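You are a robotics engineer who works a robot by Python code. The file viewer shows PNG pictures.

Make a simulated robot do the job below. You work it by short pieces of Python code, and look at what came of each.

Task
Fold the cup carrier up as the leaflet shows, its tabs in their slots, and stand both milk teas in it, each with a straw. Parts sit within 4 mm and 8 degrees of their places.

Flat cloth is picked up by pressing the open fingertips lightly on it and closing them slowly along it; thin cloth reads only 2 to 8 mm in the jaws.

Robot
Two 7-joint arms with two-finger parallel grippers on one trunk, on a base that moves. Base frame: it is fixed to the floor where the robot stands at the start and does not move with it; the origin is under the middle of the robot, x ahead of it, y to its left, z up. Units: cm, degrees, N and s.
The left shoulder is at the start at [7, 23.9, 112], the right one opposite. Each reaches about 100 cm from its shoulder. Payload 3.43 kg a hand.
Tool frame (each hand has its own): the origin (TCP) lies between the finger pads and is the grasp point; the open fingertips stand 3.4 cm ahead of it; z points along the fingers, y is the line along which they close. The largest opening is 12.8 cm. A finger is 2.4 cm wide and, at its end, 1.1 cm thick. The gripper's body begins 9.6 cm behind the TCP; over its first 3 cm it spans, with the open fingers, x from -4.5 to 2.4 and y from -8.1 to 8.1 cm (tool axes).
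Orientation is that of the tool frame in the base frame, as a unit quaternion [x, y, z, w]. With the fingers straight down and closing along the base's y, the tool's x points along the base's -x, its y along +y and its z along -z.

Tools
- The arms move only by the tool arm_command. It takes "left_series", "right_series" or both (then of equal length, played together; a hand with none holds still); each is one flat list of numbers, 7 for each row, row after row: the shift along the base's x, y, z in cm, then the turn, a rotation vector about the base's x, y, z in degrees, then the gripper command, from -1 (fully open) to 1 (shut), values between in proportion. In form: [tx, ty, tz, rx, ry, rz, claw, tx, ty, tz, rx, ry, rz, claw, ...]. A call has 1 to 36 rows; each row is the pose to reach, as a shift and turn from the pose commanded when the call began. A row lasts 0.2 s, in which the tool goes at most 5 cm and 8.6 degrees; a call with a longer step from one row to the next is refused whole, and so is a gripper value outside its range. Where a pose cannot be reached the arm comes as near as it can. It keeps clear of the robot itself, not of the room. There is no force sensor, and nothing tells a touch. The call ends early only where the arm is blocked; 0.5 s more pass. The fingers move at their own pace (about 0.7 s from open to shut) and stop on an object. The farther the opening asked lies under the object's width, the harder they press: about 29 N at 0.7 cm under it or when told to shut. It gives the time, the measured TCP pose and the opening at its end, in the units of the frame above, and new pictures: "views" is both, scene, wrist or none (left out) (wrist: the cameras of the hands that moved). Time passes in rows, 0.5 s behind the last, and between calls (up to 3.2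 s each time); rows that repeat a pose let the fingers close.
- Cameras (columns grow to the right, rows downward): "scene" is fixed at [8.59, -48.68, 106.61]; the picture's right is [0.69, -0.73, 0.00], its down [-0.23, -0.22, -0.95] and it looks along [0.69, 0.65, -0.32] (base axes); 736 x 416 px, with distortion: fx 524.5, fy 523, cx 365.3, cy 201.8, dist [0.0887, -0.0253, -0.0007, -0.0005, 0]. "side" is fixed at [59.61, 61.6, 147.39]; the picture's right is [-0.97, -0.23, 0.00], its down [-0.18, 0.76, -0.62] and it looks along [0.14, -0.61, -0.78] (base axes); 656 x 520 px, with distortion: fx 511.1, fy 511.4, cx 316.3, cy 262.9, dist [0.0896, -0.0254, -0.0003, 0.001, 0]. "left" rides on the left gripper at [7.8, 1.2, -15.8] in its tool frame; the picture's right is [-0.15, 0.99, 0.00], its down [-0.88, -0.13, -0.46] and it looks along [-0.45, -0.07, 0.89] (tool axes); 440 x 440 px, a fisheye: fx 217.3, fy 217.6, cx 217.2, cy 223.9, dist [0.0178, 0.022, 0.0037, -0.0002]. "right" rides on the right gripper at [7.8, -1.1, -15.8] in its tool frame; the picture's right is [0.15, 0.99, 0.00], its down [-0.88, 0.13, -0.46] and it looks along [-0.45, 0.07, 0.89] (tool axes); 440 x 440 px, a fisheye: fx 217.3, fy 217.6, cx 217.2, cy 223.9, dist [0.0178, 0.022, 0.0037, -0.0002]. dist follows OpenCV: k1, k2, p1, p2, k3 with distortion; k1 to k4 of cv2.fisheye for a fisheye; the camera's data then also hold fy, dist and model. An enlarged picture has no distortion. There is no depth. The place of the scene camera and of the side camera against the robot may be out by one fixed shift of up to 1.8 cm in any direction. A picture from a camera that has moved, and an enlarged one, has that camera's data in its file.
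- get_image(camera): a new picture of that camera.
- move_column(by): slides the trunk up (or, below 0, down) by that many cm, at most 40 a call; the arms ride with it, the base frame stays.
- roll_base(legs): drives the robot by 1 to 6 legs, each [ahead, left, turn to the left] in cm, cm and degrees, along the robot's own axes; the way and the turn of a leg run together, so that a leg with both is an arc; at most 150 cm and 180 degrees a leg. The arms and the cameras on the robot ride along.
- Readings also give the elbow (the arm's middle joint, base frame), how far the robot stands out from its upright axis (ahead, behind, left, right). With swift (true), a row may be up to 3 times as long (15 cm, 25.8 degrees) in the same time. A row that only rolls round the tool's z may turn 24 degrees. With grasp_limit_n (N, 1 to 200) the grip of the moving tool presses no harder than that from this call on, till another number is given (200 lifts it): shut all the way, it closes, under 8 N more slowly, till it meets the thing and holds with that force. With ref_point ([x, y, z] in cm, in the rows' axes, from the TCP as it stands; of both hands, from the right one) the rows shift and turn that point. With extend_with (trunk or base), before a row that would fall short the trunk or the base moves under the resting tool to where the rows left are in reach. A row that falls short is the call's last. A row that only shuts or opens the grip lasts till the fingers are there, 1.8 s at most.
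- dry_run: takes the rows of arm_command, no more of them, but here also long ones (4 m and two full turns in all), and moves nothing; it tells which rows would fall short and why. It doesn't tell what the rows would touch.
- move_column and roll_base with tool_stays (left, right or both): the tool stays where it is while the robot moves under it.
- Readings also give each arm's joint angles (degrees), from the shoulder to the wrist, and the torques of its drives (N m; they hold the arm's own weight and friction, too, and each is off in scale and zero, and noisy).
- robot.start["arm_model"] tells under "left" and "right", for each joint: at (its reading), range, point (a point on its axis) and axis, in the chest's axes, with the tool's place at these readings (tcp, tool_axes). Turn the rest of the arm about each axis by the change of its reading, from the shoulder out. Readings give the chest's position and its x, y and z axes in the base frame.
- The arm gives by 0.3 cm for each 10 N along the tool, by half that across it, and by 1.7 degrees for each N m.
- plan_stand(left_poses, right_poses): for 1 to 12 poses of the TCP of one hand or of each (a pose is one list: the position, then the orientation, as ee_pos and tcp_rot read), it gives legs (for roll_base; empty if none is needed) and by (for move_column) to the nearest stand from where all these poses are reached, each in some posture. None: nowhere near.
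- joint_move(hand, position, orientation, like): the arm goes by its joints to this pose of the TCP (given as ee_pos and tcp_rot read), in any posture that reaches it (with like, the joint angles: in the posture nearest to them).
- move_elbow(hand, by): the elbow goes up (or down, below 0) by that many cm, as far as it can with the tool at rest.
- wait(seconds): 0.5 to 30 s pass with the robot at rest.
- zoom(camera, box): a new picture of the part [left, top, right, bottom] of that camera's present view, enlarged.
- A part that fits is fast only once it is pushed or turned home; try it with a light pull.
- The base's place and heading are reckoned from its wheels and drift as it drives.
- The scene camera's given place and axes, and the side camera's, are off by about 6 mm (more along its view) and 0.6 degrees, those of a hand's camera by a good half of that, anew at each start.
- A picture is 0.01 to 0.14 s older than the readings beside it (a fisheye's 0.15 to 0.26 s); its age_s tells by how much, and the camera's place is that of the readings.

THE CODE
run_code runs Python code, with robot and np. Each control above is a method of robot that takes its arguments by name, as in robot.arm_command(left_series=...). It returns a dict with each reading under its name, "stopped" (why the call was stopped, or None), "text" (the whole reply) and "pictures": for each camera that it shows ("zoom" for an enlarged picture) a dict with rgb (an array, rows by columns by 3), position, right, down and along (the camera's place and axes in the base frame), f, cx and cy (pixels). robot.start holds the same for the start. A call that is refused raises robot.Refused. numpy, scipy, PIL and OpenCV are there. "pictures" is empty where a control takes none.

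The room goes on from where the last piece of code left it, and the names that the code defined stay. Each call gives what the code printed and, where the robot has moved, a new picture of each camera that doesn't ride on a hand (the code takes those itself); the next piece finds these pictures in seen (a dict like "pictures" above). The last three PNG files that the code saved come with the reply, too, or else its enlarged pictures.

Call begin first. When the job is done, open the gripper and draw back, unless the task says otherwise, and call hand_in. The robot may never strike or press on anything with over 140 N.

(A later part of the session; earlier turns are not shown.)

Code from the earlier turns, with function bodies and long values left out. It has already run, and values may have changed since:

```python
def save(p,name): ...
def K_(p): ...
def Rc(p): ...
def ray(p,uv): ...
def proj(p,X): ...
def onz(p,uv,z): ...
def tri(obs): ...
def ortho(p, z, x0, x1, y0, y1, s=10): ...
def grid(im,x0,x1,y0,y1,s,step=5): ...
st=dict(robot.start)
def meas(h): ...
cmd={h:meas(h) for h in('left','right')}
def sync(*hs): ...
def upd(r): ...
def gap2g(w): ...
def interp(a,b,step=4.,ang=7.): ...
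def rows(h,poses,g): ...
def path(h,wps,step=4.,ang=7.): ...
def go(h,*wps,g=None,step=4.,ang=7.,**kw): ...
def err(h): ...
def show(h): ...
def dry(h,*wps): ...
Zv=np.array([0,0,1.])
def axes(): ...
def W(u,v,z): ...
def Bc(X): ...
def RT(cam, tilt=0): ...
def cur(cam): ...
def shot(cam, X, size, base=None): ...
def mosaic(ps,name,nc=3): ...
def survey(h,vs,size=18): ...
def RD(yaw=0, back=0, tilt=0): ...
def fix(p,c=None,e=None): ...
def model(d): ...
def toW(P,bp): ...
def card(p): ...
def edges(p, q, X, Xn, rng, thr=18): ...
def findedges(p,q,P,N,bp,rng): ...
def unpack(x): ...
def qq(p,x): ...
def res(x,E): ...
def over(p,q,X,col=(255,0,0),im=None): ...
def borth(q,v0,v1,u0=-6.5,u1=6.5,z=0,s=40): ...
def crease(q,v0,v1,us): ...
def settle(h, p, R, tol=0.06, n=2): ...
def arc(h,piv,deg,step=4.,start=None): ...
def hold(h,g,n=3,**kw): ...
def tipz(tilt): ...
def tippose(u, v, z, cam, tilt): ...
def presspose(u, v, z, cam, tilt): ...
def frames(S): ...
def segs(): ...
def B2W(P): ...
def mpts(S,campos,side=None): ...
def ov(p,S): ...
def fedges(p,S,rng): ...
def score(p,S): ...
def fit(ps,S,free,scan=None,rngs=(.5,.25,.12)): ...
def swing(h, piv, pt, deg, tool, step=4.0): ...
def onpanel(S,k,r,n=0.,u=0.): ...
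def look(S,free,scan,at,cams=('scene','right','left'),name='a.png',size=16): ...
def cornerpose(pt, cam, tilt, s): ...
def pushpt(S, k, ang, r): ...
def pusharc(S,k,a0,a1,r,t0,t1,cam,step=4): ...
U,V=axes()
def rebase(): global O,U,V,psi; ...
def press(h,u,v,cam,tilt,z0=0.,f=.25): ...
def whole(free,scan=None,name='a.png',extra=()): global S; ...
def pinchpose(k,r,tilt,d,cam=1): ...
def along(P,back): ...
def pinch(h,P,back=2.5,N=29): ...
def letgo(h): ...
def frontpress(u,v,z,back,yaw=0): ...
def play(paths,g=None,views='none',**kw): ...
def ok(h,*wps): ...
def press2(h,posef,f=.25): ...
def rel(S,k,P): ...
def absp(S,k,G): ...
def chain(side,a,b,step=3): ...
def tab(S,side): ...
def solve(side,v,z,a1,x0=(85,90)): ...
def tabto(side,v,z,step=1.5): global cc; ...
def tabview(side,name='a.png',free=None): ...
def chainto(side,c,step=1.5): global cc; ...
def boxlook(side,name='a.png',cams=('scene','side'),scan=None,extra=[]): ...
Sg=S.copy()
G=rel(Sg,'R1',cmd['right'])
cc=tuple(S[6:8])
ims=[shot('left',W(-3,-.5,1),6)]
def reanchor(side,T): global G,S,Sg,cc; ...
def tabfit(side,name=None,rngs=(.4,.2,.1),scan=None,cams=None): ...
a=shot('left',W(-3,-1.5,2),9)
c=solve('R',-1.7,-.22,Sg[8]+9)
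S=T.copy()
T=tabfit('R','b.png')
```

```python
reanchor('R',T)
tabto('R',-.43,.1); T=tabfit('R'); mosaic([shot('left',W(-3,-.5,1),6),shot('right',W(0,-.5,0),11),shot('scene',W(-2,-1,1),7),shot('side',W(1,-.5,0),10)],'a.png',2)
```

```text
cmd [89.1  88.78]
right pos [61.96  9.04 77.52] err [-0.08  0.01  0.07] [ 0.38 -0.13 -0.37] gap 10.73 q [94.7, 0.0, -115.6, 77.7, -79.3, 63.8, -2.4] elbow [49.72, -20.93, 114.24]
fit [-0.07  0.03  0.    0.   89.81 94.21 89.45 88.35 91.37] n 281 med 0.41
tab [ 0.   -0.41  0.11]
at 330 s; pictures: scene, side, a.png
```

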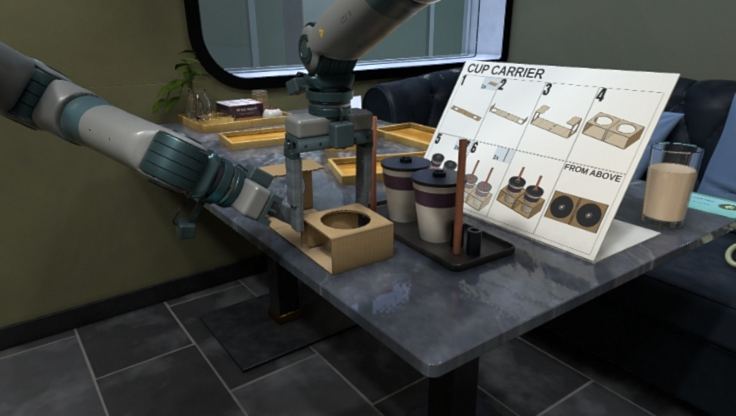

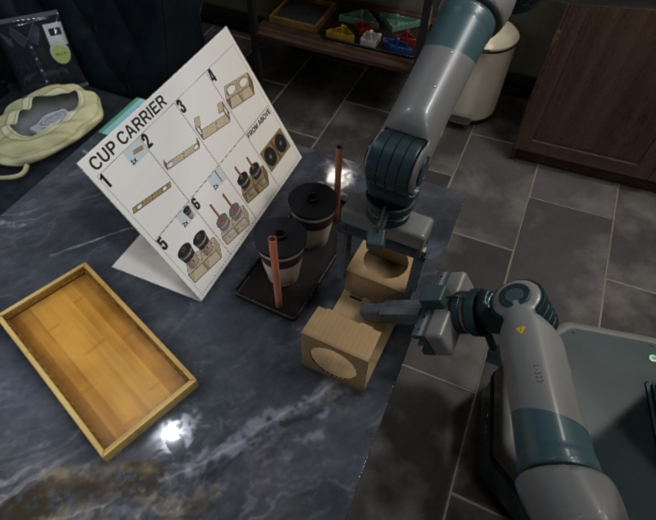

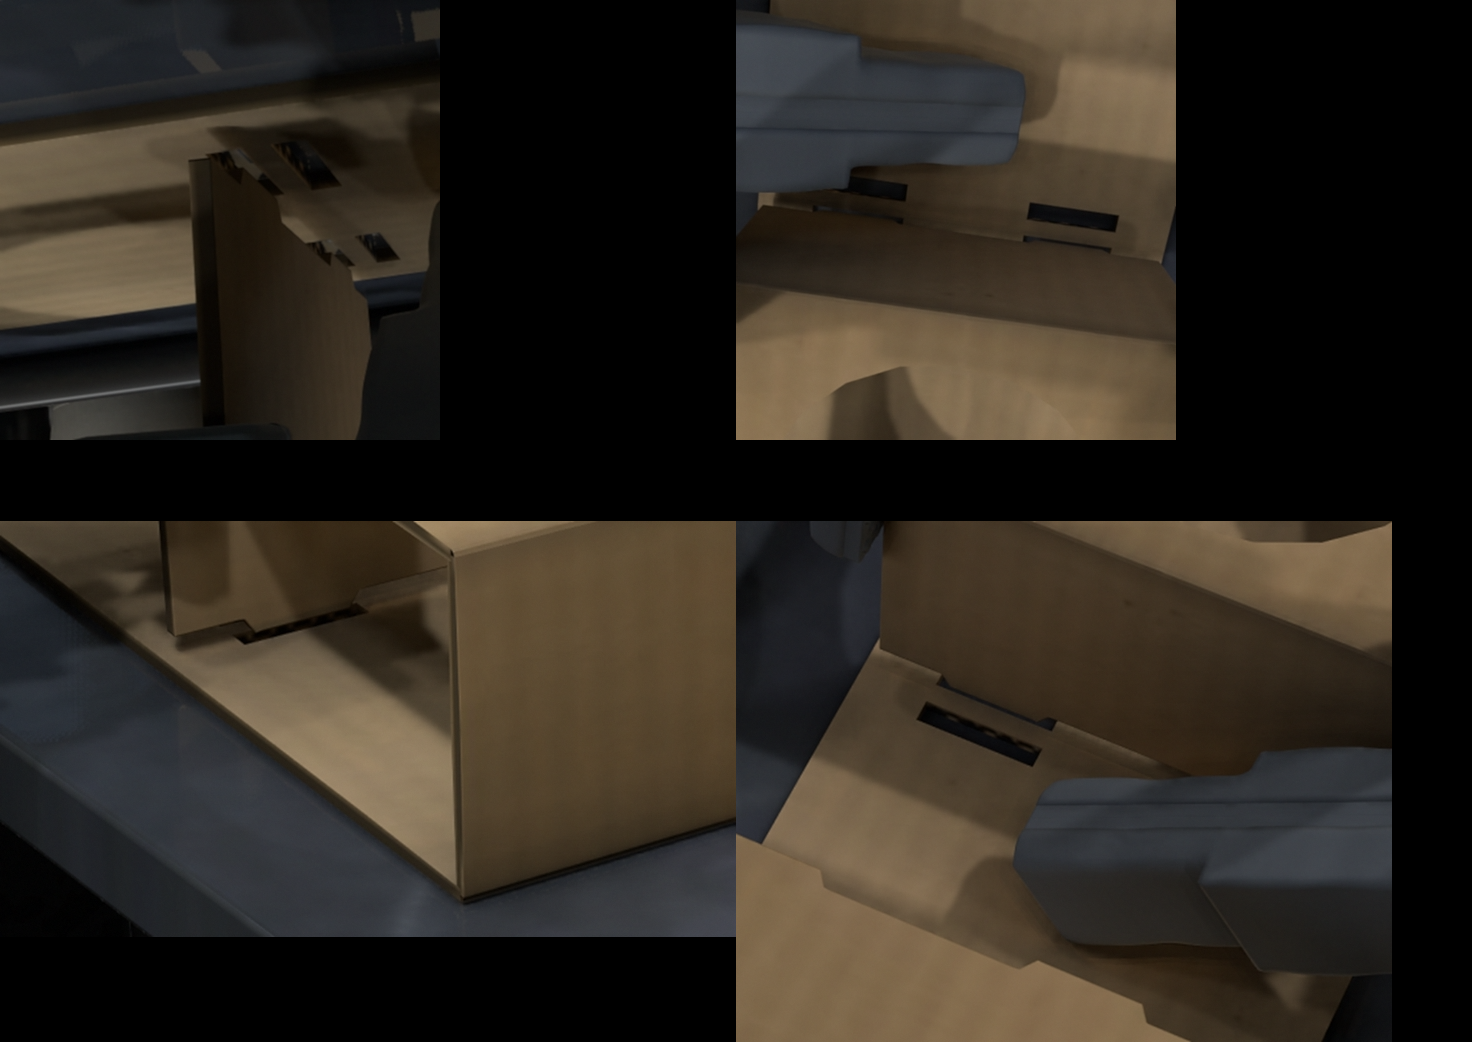

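```python
tabto('R',-.47,-.3,.6)
go('right',(cmd['right'][0]-.25*Zv,cmd['right'][1])); show('right')
a=shot('left',W(-3,-.5,1),6)
go('right',(cmd['right'][0]+.15*Zv,cmd['right'][1]))
letgo('right'); go('right',along(cmd['right'],6),step=2)
T=tabfit('R','b.png'); mosaic([a,shot('left',W(-3,-.5,1),6),shot('left',W(-5,-5,3),15)],'a.png')
```

```text
cmd [90.96 89.21]
right pos [61.96  9.28 77.15] err [-0.14  0.01  0.08] [ 0.3  -0.14 -0.37] gap 10.73 q [94.4, -1.7, -116.0, 75.4, -78.5, 65.8, -2.9] elbow [49.6, -19.89, 114.13]
right pos [61.94  9.31 77.04] err [-0.16  0.04  0.22] [-0.    0.05 -0.44] gap 10.73 q [94.3, -2.0, -116.0, 74.9, -78.4, 66.2, -3.1] elbow [49.79, -19.63, 113.92]
fit [-0.11  0.05  0.    0.   89.81 94.21 91.77 88.35 91.34] n 280 med 0.38
tab [ 0.   -0.4  -0.29]
at 335 s; pictures: scene, side, b.png, a.png
```

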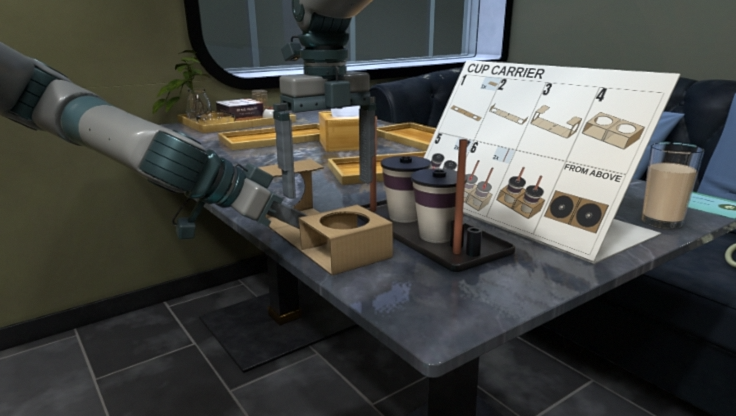

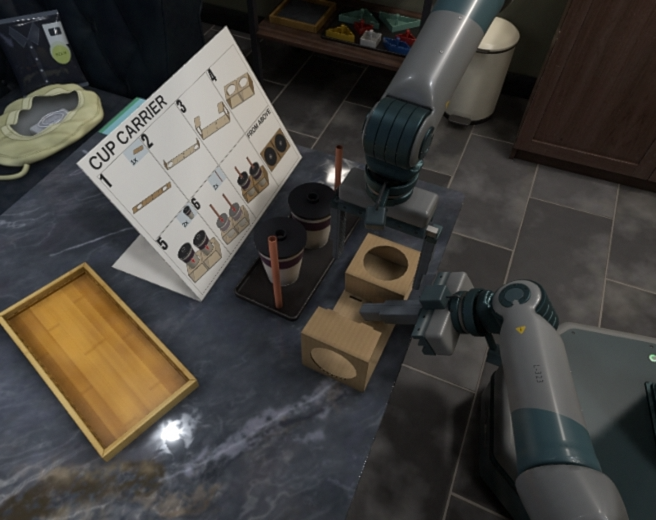

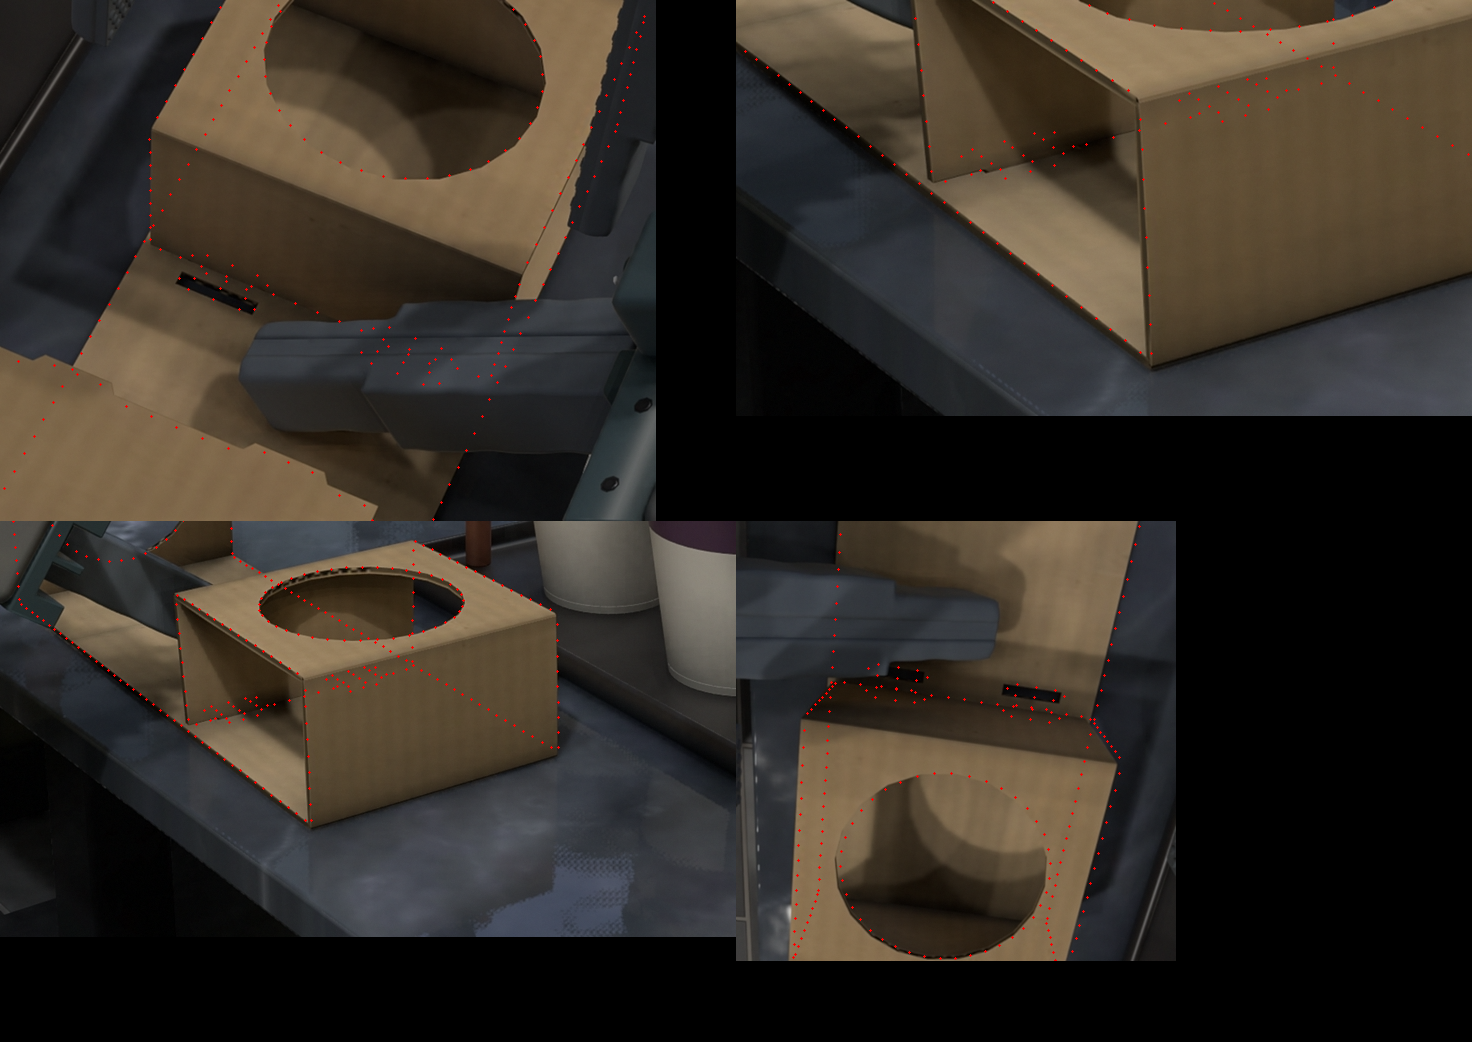

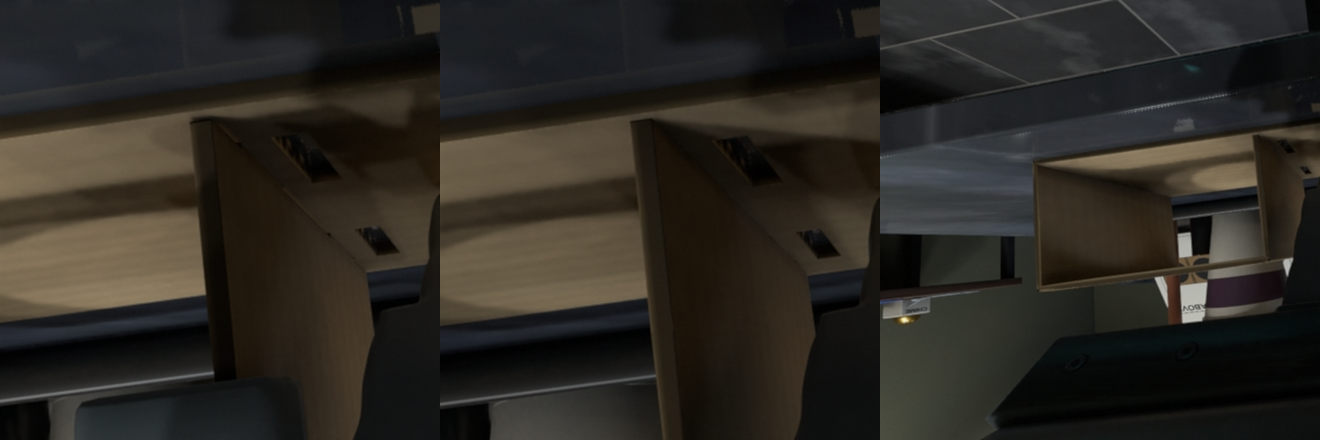

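```python
S=T.copy(); rebase()
go('right',(W(-2,-16,15),RT(1,-10)))
go('left',(cmd['left'][0]+2*Zv,cmd['left'][1]),step=1); sync('left')
wl=[(W(-10,6,8),RD(0,45)),(W(-12,16,12),RD(-30,20)),(W(-10,28,16),RT(1,10)),(W(-2,30,17),RT(1,30))]
ok('left',*wl); go('left',*wl); hold('left',gap2g(12.7),2); show('left')
wr=[(W(-10,-14,15),RD(-40,15)),(W(-11,-6,14),RD(-10,40)),frontpress(-6,-3.6,9,55,-10)]
ok('right',*wr,frontpress(-4.3,-3.6,5.6,55,-10))
go('right',*wr[:2]); hold('right',1,4,grasp_limit_n=15); 
ps=[shot('scene',W(0,-4,3),16),shot('scene',W(0,12,5),16),shot('side',W(0,-3,3),20),shot('side',W(0,12,5),20)]
S=fit(ps,S,[0,1,2,4,5],{5:np.arange(82,98,1.)}); mosaic([ov(p,S) for p in ps],'a.png',2); rebase()
go('right',frontpress(-6,-3.6,9,55,-10)); show('right')
b=cur('right'); ps=[shot('right',W(-3,12,5),18,b),shot('right',W(-3,-2,3),16,b)]
T=fit(ps[:1],S,[0,1,2,4,5]); mosaic([ov(b,S)]+[ov(p,S) for p in ps],'b.png',3)
```

```text
left pos [66.8  39.73 87.28] err [-0.04  0.06  0.04] [-0.29  0.01  0.01] gap 12.75 q [84.4, 52.5, -88.4, 66.2, 118.3, -86.0, -91.5] elbow [35.75, 55.68, 110.53]
fit [ 0.01 -0.   -0.13  0.   90.48 92.8  91.77 88.35 91.34] n 562 med 0.34
right pos [53.41  8.79 82.23] err [0.02 0.1  0.11] [ 0.55  0.55 -0.24] gap 0.07 q [99.1, -18.5, -124.9, 106.0, -119.7, 99.4, -26.2] elbow [46.59, -8.06, 117.17]
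fit [ 0.25  0.13 -0.92  0.   90.48 92.35 91.77 88.35 91.34] n 113 med 0.62
at 355 s; pictures: scene, side, a.png, b.png
```

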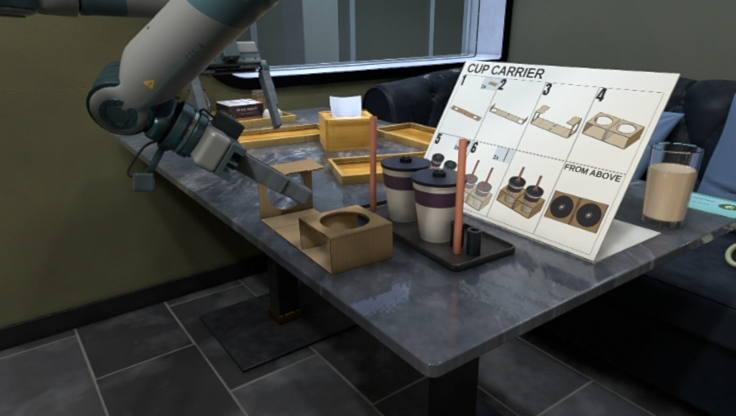

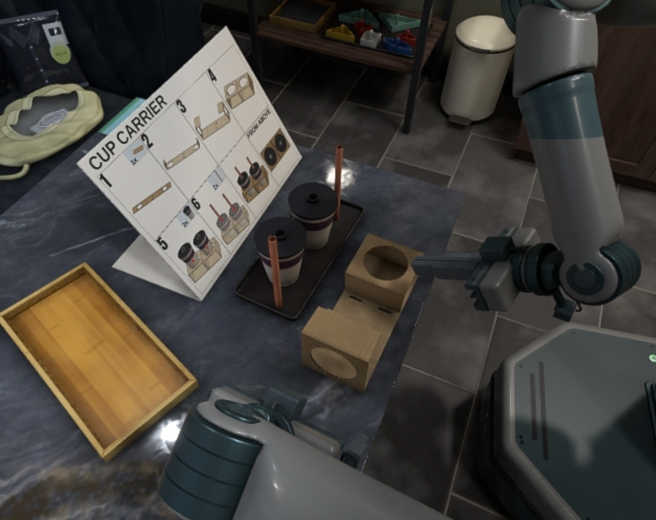

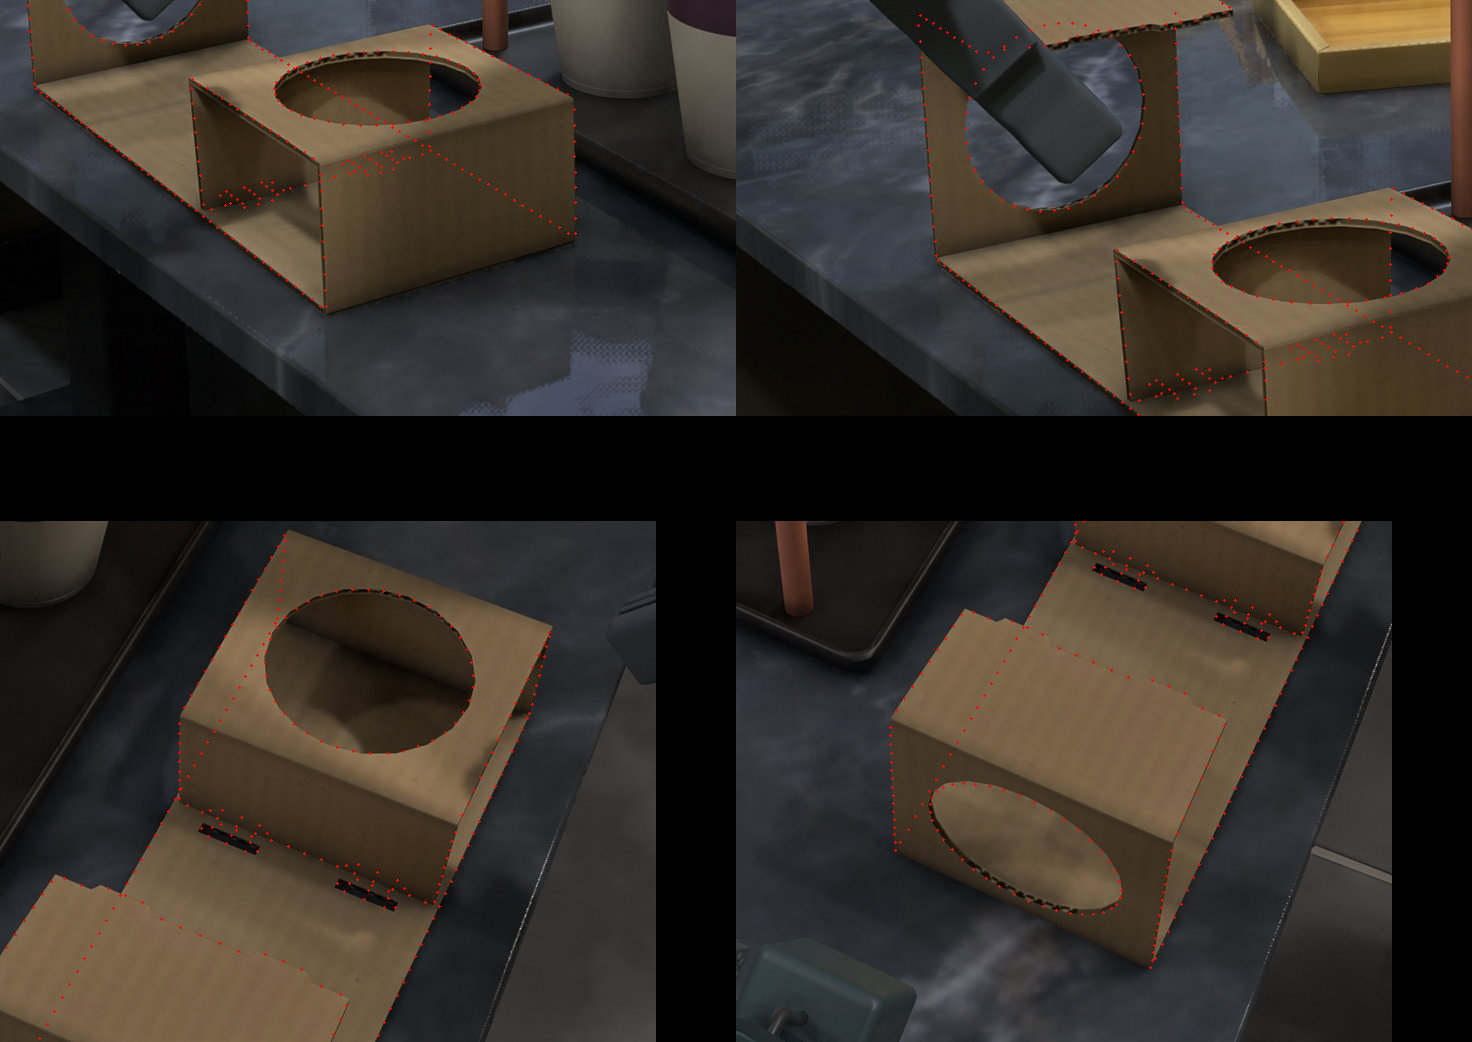

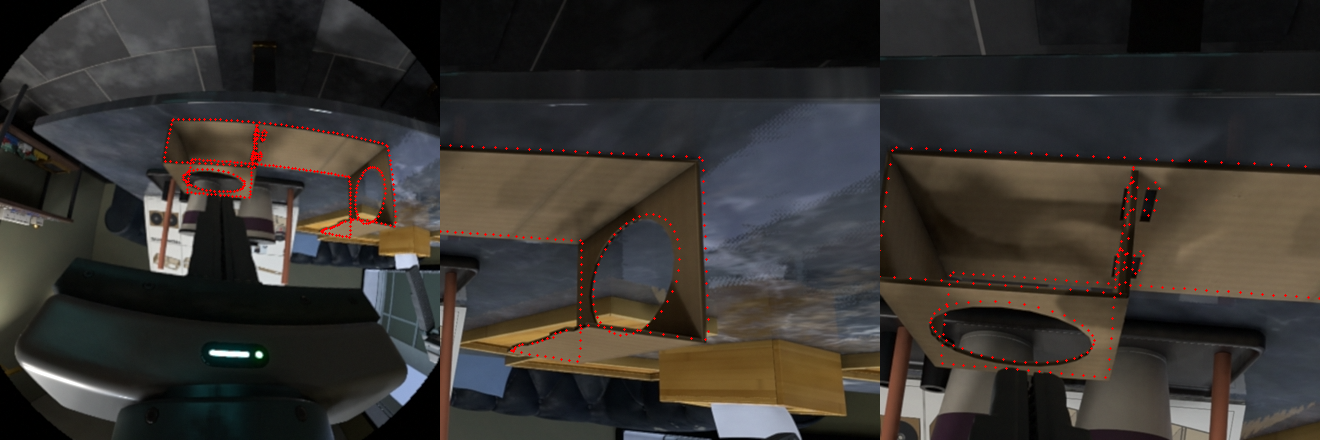

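```python
sync('right')
press2('right',lambda z:frontpress(-4.0,-3.4,5.63+z,55,-10),f=.25)
P=pinchpose('L1',9.6,60,2.0)
Sg=S.copy(); G=rel(Sg,'L1',P); pa=chain('L',(0,S[4]),(75,S[4]))
ok('left',along(P,5),P,pa[8],pa[16],pa[-1])
go('left',along(P,5)); sync('left'); go('left',P,step=1.5); show('left')
ps=[shot('left',W(0,16,9),22),shot('right',W(-4,15,8),16),shot('scene',W(0,14,8),14)]
mosaic([ov(p,S) for p in ps],'a.png',2)
```

```text
press right -0.3 [ 0.03 -0.02  0.29] e0 [-0.02 -0.09 -0.17]
left pos [66.3  26.66 80.49] err [ 0.33 -0.09  0.1 ] [ 0.07 -0.13  0.22] gap 12.75 q [67.4, 43.6, -79.2, 57.8, 139.4, -82.7, -100.9] elbow [37.9, 51.24, 100.91]
at 362 s; pictures: scene, side, a.png
```

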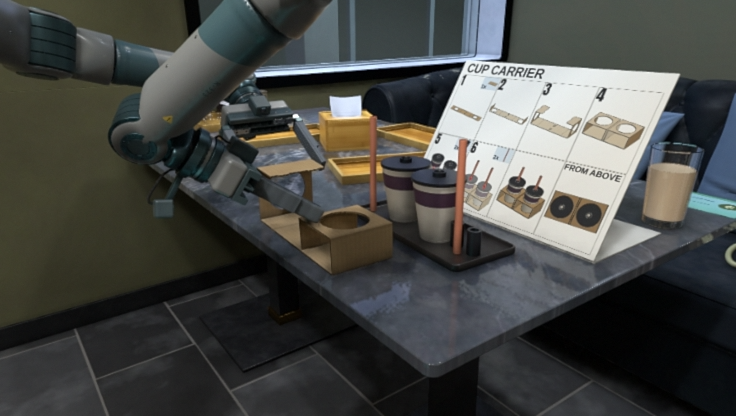

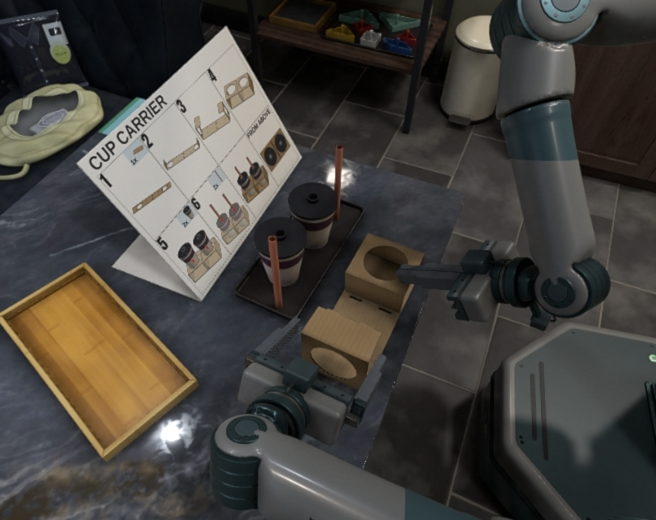

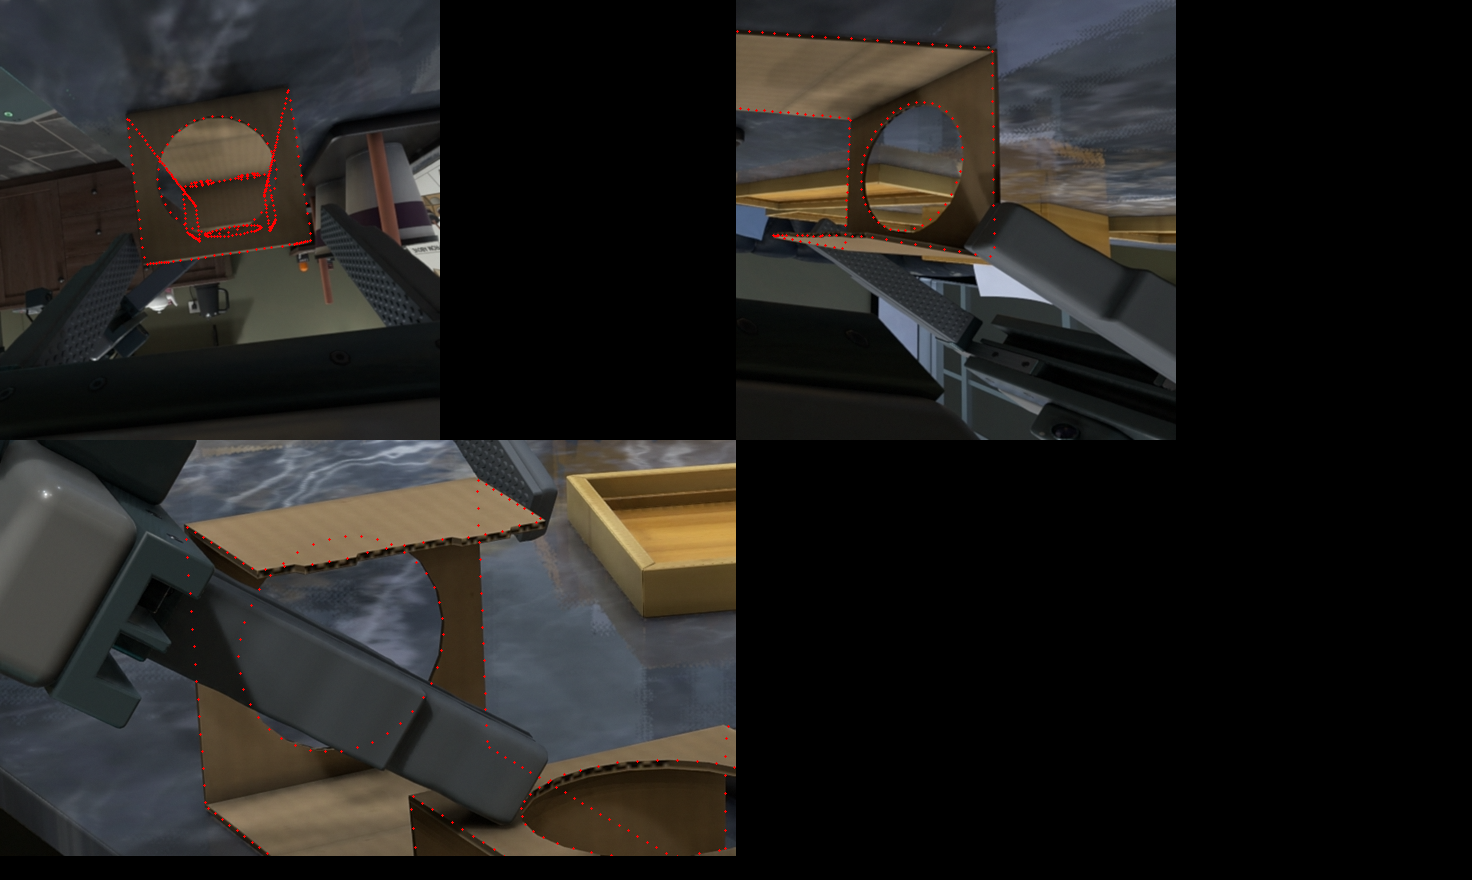

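```python
go('left',(cmd['left'][0]-.22*U,cmd['left'][1])); show('left')
hold('left',gap2g(11.5),2); hold('left',1,3,grasp_limit_n=29); show('left')
cmd['left']=P
Sg=S.copy(); G=rel(Sg,'L1',cmd['left']); cc=(0,S[4])
chainto('L',(40,Sg[4]),3)
def lfit(name=None,scan=None,rngs=(.4,.2,.1),use=(0,1,2),free=[0,1,3,4,5]):
    ps=[shot('side',W(0,5,4),20),shot('scene',W(0,5,4),15),shot('right',W(-3,5,3),17),shot('left',W(0,4,4),20)]
    T=fit([ps[i] for i in use],S,free,scan,rngs=rngs); print('tab',tab(T,'L')-[T[0],T[1],0])
    if name: mosaic([ov(p,T) for p in ps],name,2)
    return T
T=lfit()
chainto('L',(75,Sg[4]),3); T=lfit('a.png'); show('right')
```

```text
left pos [65.97 26.68 80.69] err [ 0.22 -0.12  0.3 ] [ 0.1 -0.1  0.1] gap 12.75 q [67.4, 44.0, -79.1, 58.7, 139.4, -82.4, -100.6] elbow [37.62, 51.42, 100.96]
left pos [65.95 26.79 80.57] err [ 0.2  -0.01  0.18] [-0.06  0.1   0.09] gap 10.72 q [67.9, 43.9, -80.5, 58.2, 140.5, -82.3, -101.3] elbow [37.61, 51.38, 101.16]
left pos [64.16 18.93 82.76] err [0.05 0.17 0.44] [-0.04 -0.33 -0.04] gap 10.72 q [87.1, 41.0, -97.5, 90.0, 104.5, -69.0, -58.4] elbow [41.41, 49.59, 110.76]
fit [ 0.11 -0.12  0.   37.04 91.9  92.39 91.77 88.35 91.34] n 176 med 0.84
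tab [0.   4.33 7.24]
left pos [62.59 12.17 79.55] err [ 0.01 -0.    0.26] [-0.42 -0.45  0.09] gap 10.72 q [92.8, 19.9, -111.1, 93.9, 83.3, -82.4, -27.8] elbow [48.37, 35.76, 114.14]
fit [-0.01 -0.29  0.   69.63 94.4  94.23 91.77 88.35 91.34] n 383 med 0.93
tab [0.   1.61 2.26]
right pos [55.25  8.46 78.76] err [-0.15 -0.06  0.15] [-0.38 -0.88  0.24] gap 0.07 q [92.7, -17.8, -127.9, 100.9, -126.2, 99.7, -28.6] elbow [47.17, -8.57, 113.58]
at 371 s; pictures: scene, side, a.png
```

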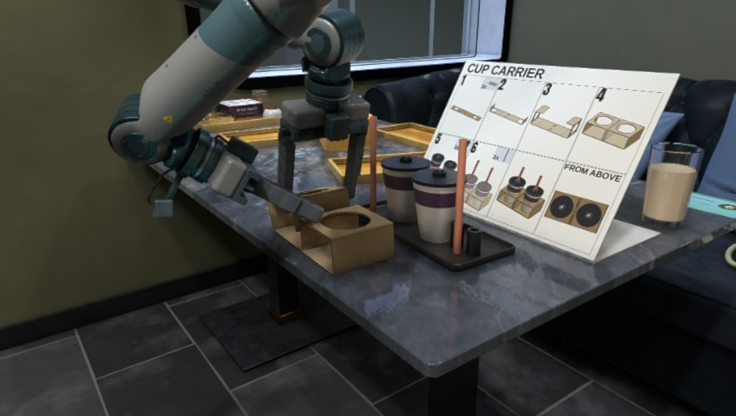

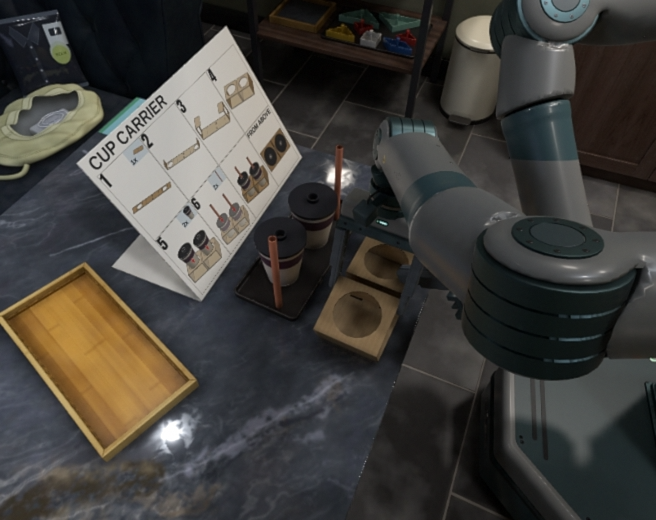

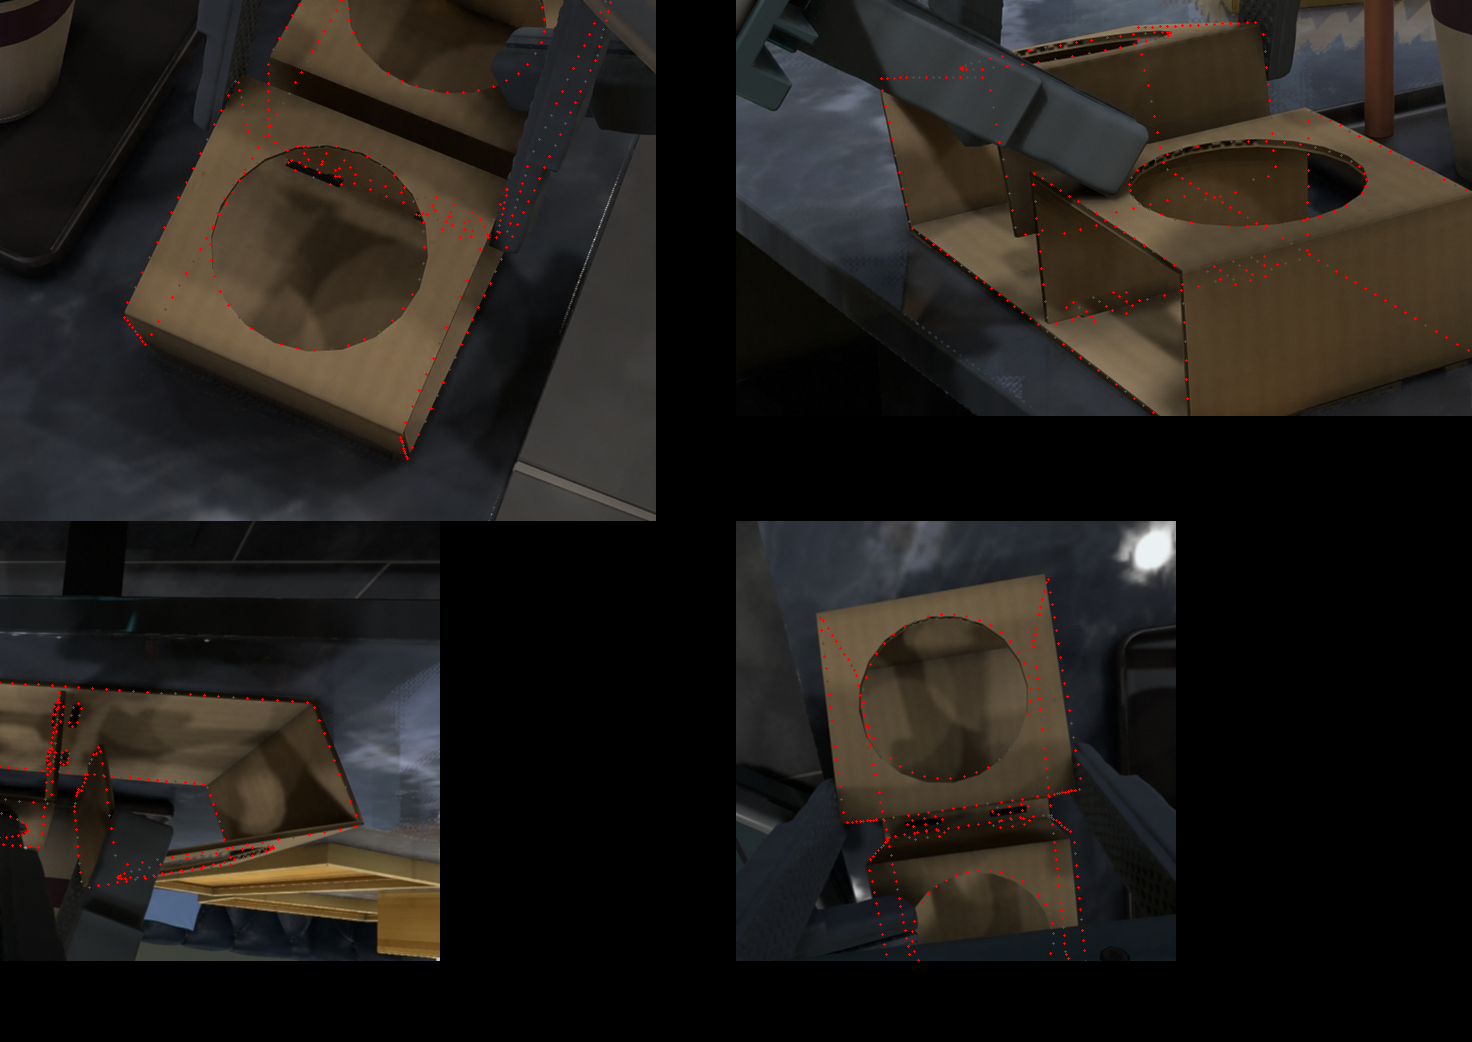

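```python
chainto('L',(45,Sg[4]),3); letgo('left')
S[:3]=T[:3]; S[3:6]=[38,91,93]
T=lfit('a.png',scan={3:np.arange(28,52,1.)}); print(np.round(T,1))
```

```text
left pos [63.83 17.72 82.31] err [-0.04 -0.    0.16] [-0.15 -0.14  0.09] gap 10.72 q [87.2, 38.8, -98.0, 91.8, 99.3, -70.7, -52.6] elbow [42.02, 48.31, 111.33]
fit [-0.14 -0.26  0.   41.67 91.97 93.25 91.77 88.35 91.34] n 282 med 0.87
tab [0.   3.81 6.65]
[-0.1 -0.3  0.  41.7 92.  93.2 91.8 88.4 91.3]
at 375 s; pictures: scene, side, a.png
```

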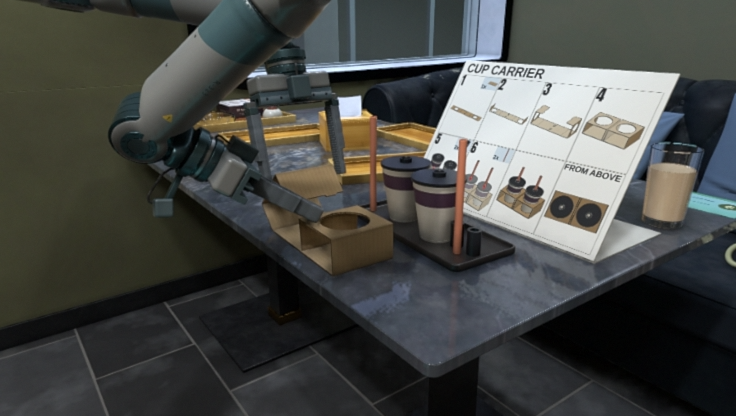

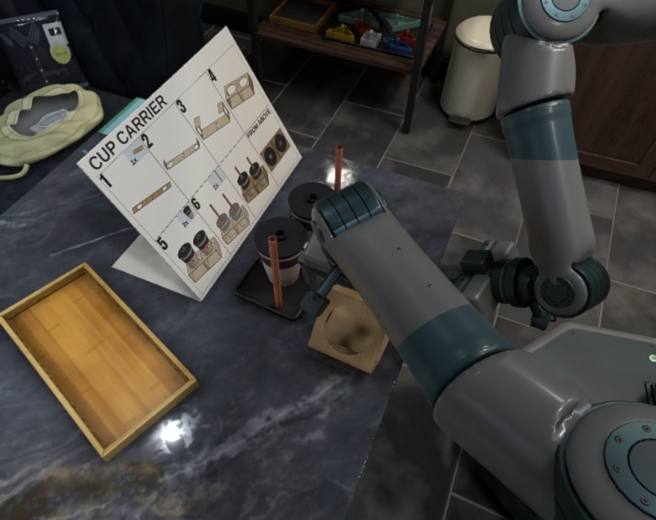

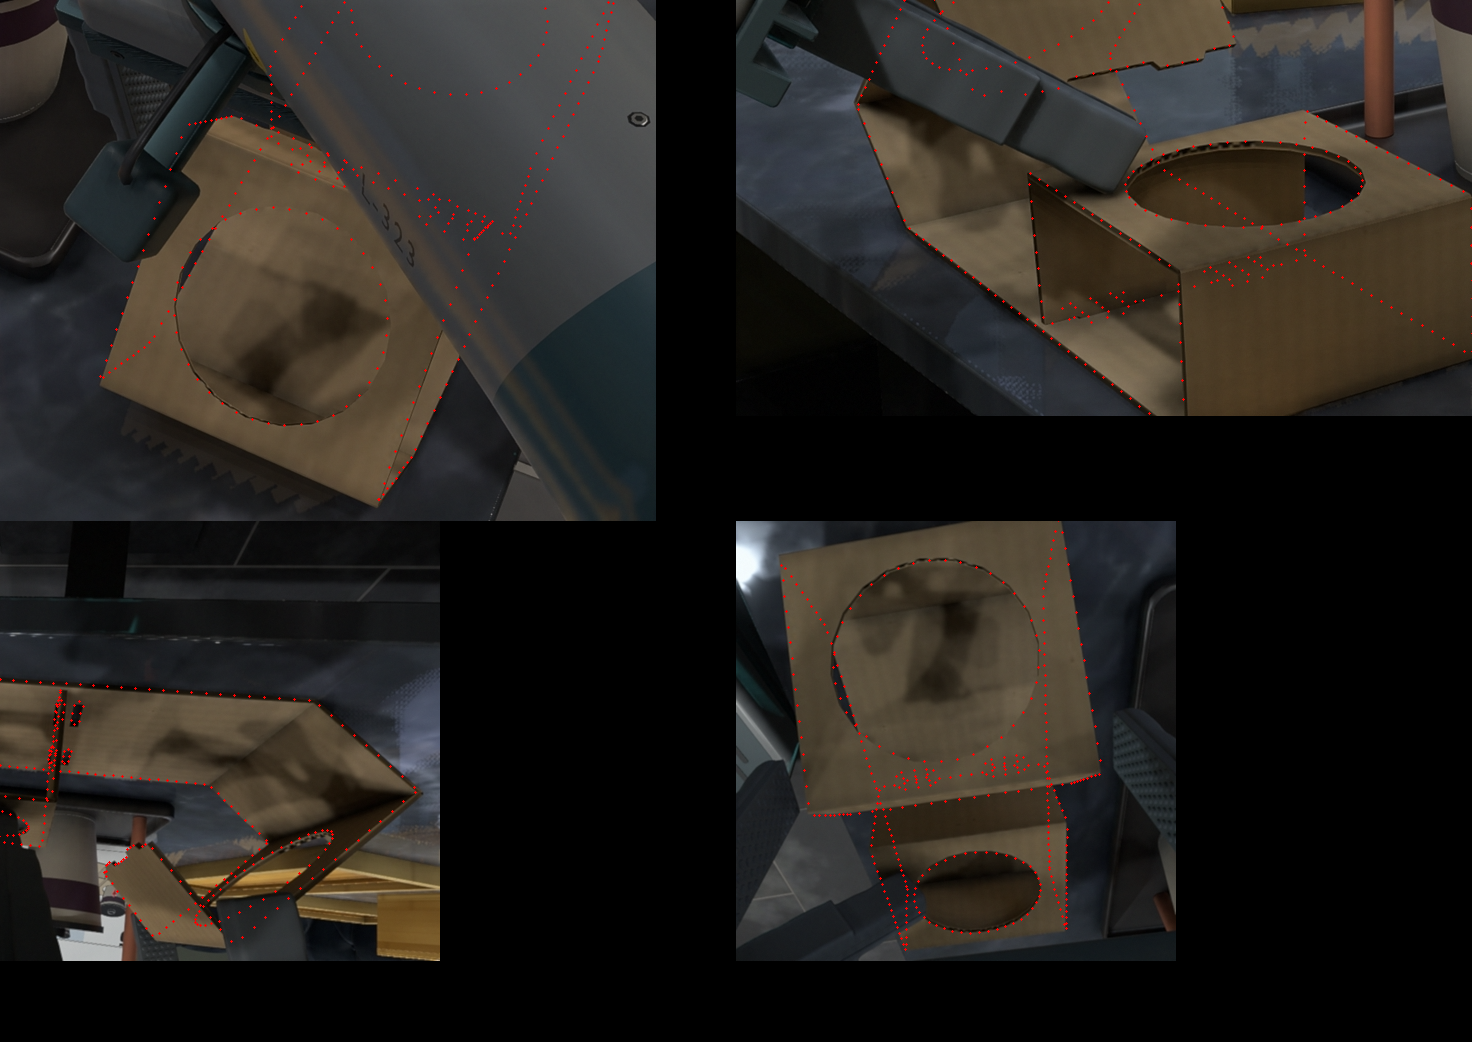

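```python
S=T.copy(); rebase()
P=pinchpose('L1',9.1,46.3,2.2)
go('left',along(P,2),ang=5); sync('left'); go('left',P,step=1); show('left')
e=err('left')[0]
if np.linalg.norm(e)>.12: go('left',(cmd['left'][0]-e*.8,cmd['left'][1])); cmd['left']=P; show('left')
hold('left',gap2g(11.5),2); hold('left',1,3,grasp_limit_n=29); show('left')
T=lfit(use=(1,2)); S[:]=T; rebase(); Sg=S.copy(); G=rel(Sg,'L1',cmd['left']); cc=tuple(S[3:5])
chainto('L',(68,Sg[4]),3); T=lfit('a.png'); mosaic([shot('right',W(-5,1.5,5),10),shot('left',W(0,1,6),18)],'b.png')
```

```text
left pos [64.01 18.85 81.2 ] err [ 0.04  0.08 -0.04] [-0.15  0.04 -0.08] gap 12.74 q [70.9, 44.0, -82.9, 78.4, 124.1, -68.4, -81.7] elbow [38.36, 51.56, 103.71]
left pos [64.01 18.85 81.22] err [ 0.04  0.08 -0.02] [-0.01 -0.37 -0.17] gap 10.72 q [71.0, 44.1, -82.9, 78.8, 123.7, -68.1, -81.4] elbow [38.46, 51.36, 103.94]
fit [ 0.05  0.02  0.   40.54 92.74 92.09 91.77 88.35 91.34] n 244 med 0.82
tab [0.   3.82 6.71]
left pos [62.89 14.07 79.27] err [ 0.06  0.18 -0.15] [ 0.04 -0.34 -0.35] gap 10.72 q [82.4, 36.3, -97.0, 91.4, 97.9, -66.2, -51.6] elbow [43.09, 46.72, 109.19]
fit [-0.02 -0.07  0.   67.35 92.88 93.57 91.77 88.35 91.34] n 296 med 0.83
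tab [0.   1.58 2.91]
at 382 s; pictures: scene, side, a.png, b.png
```

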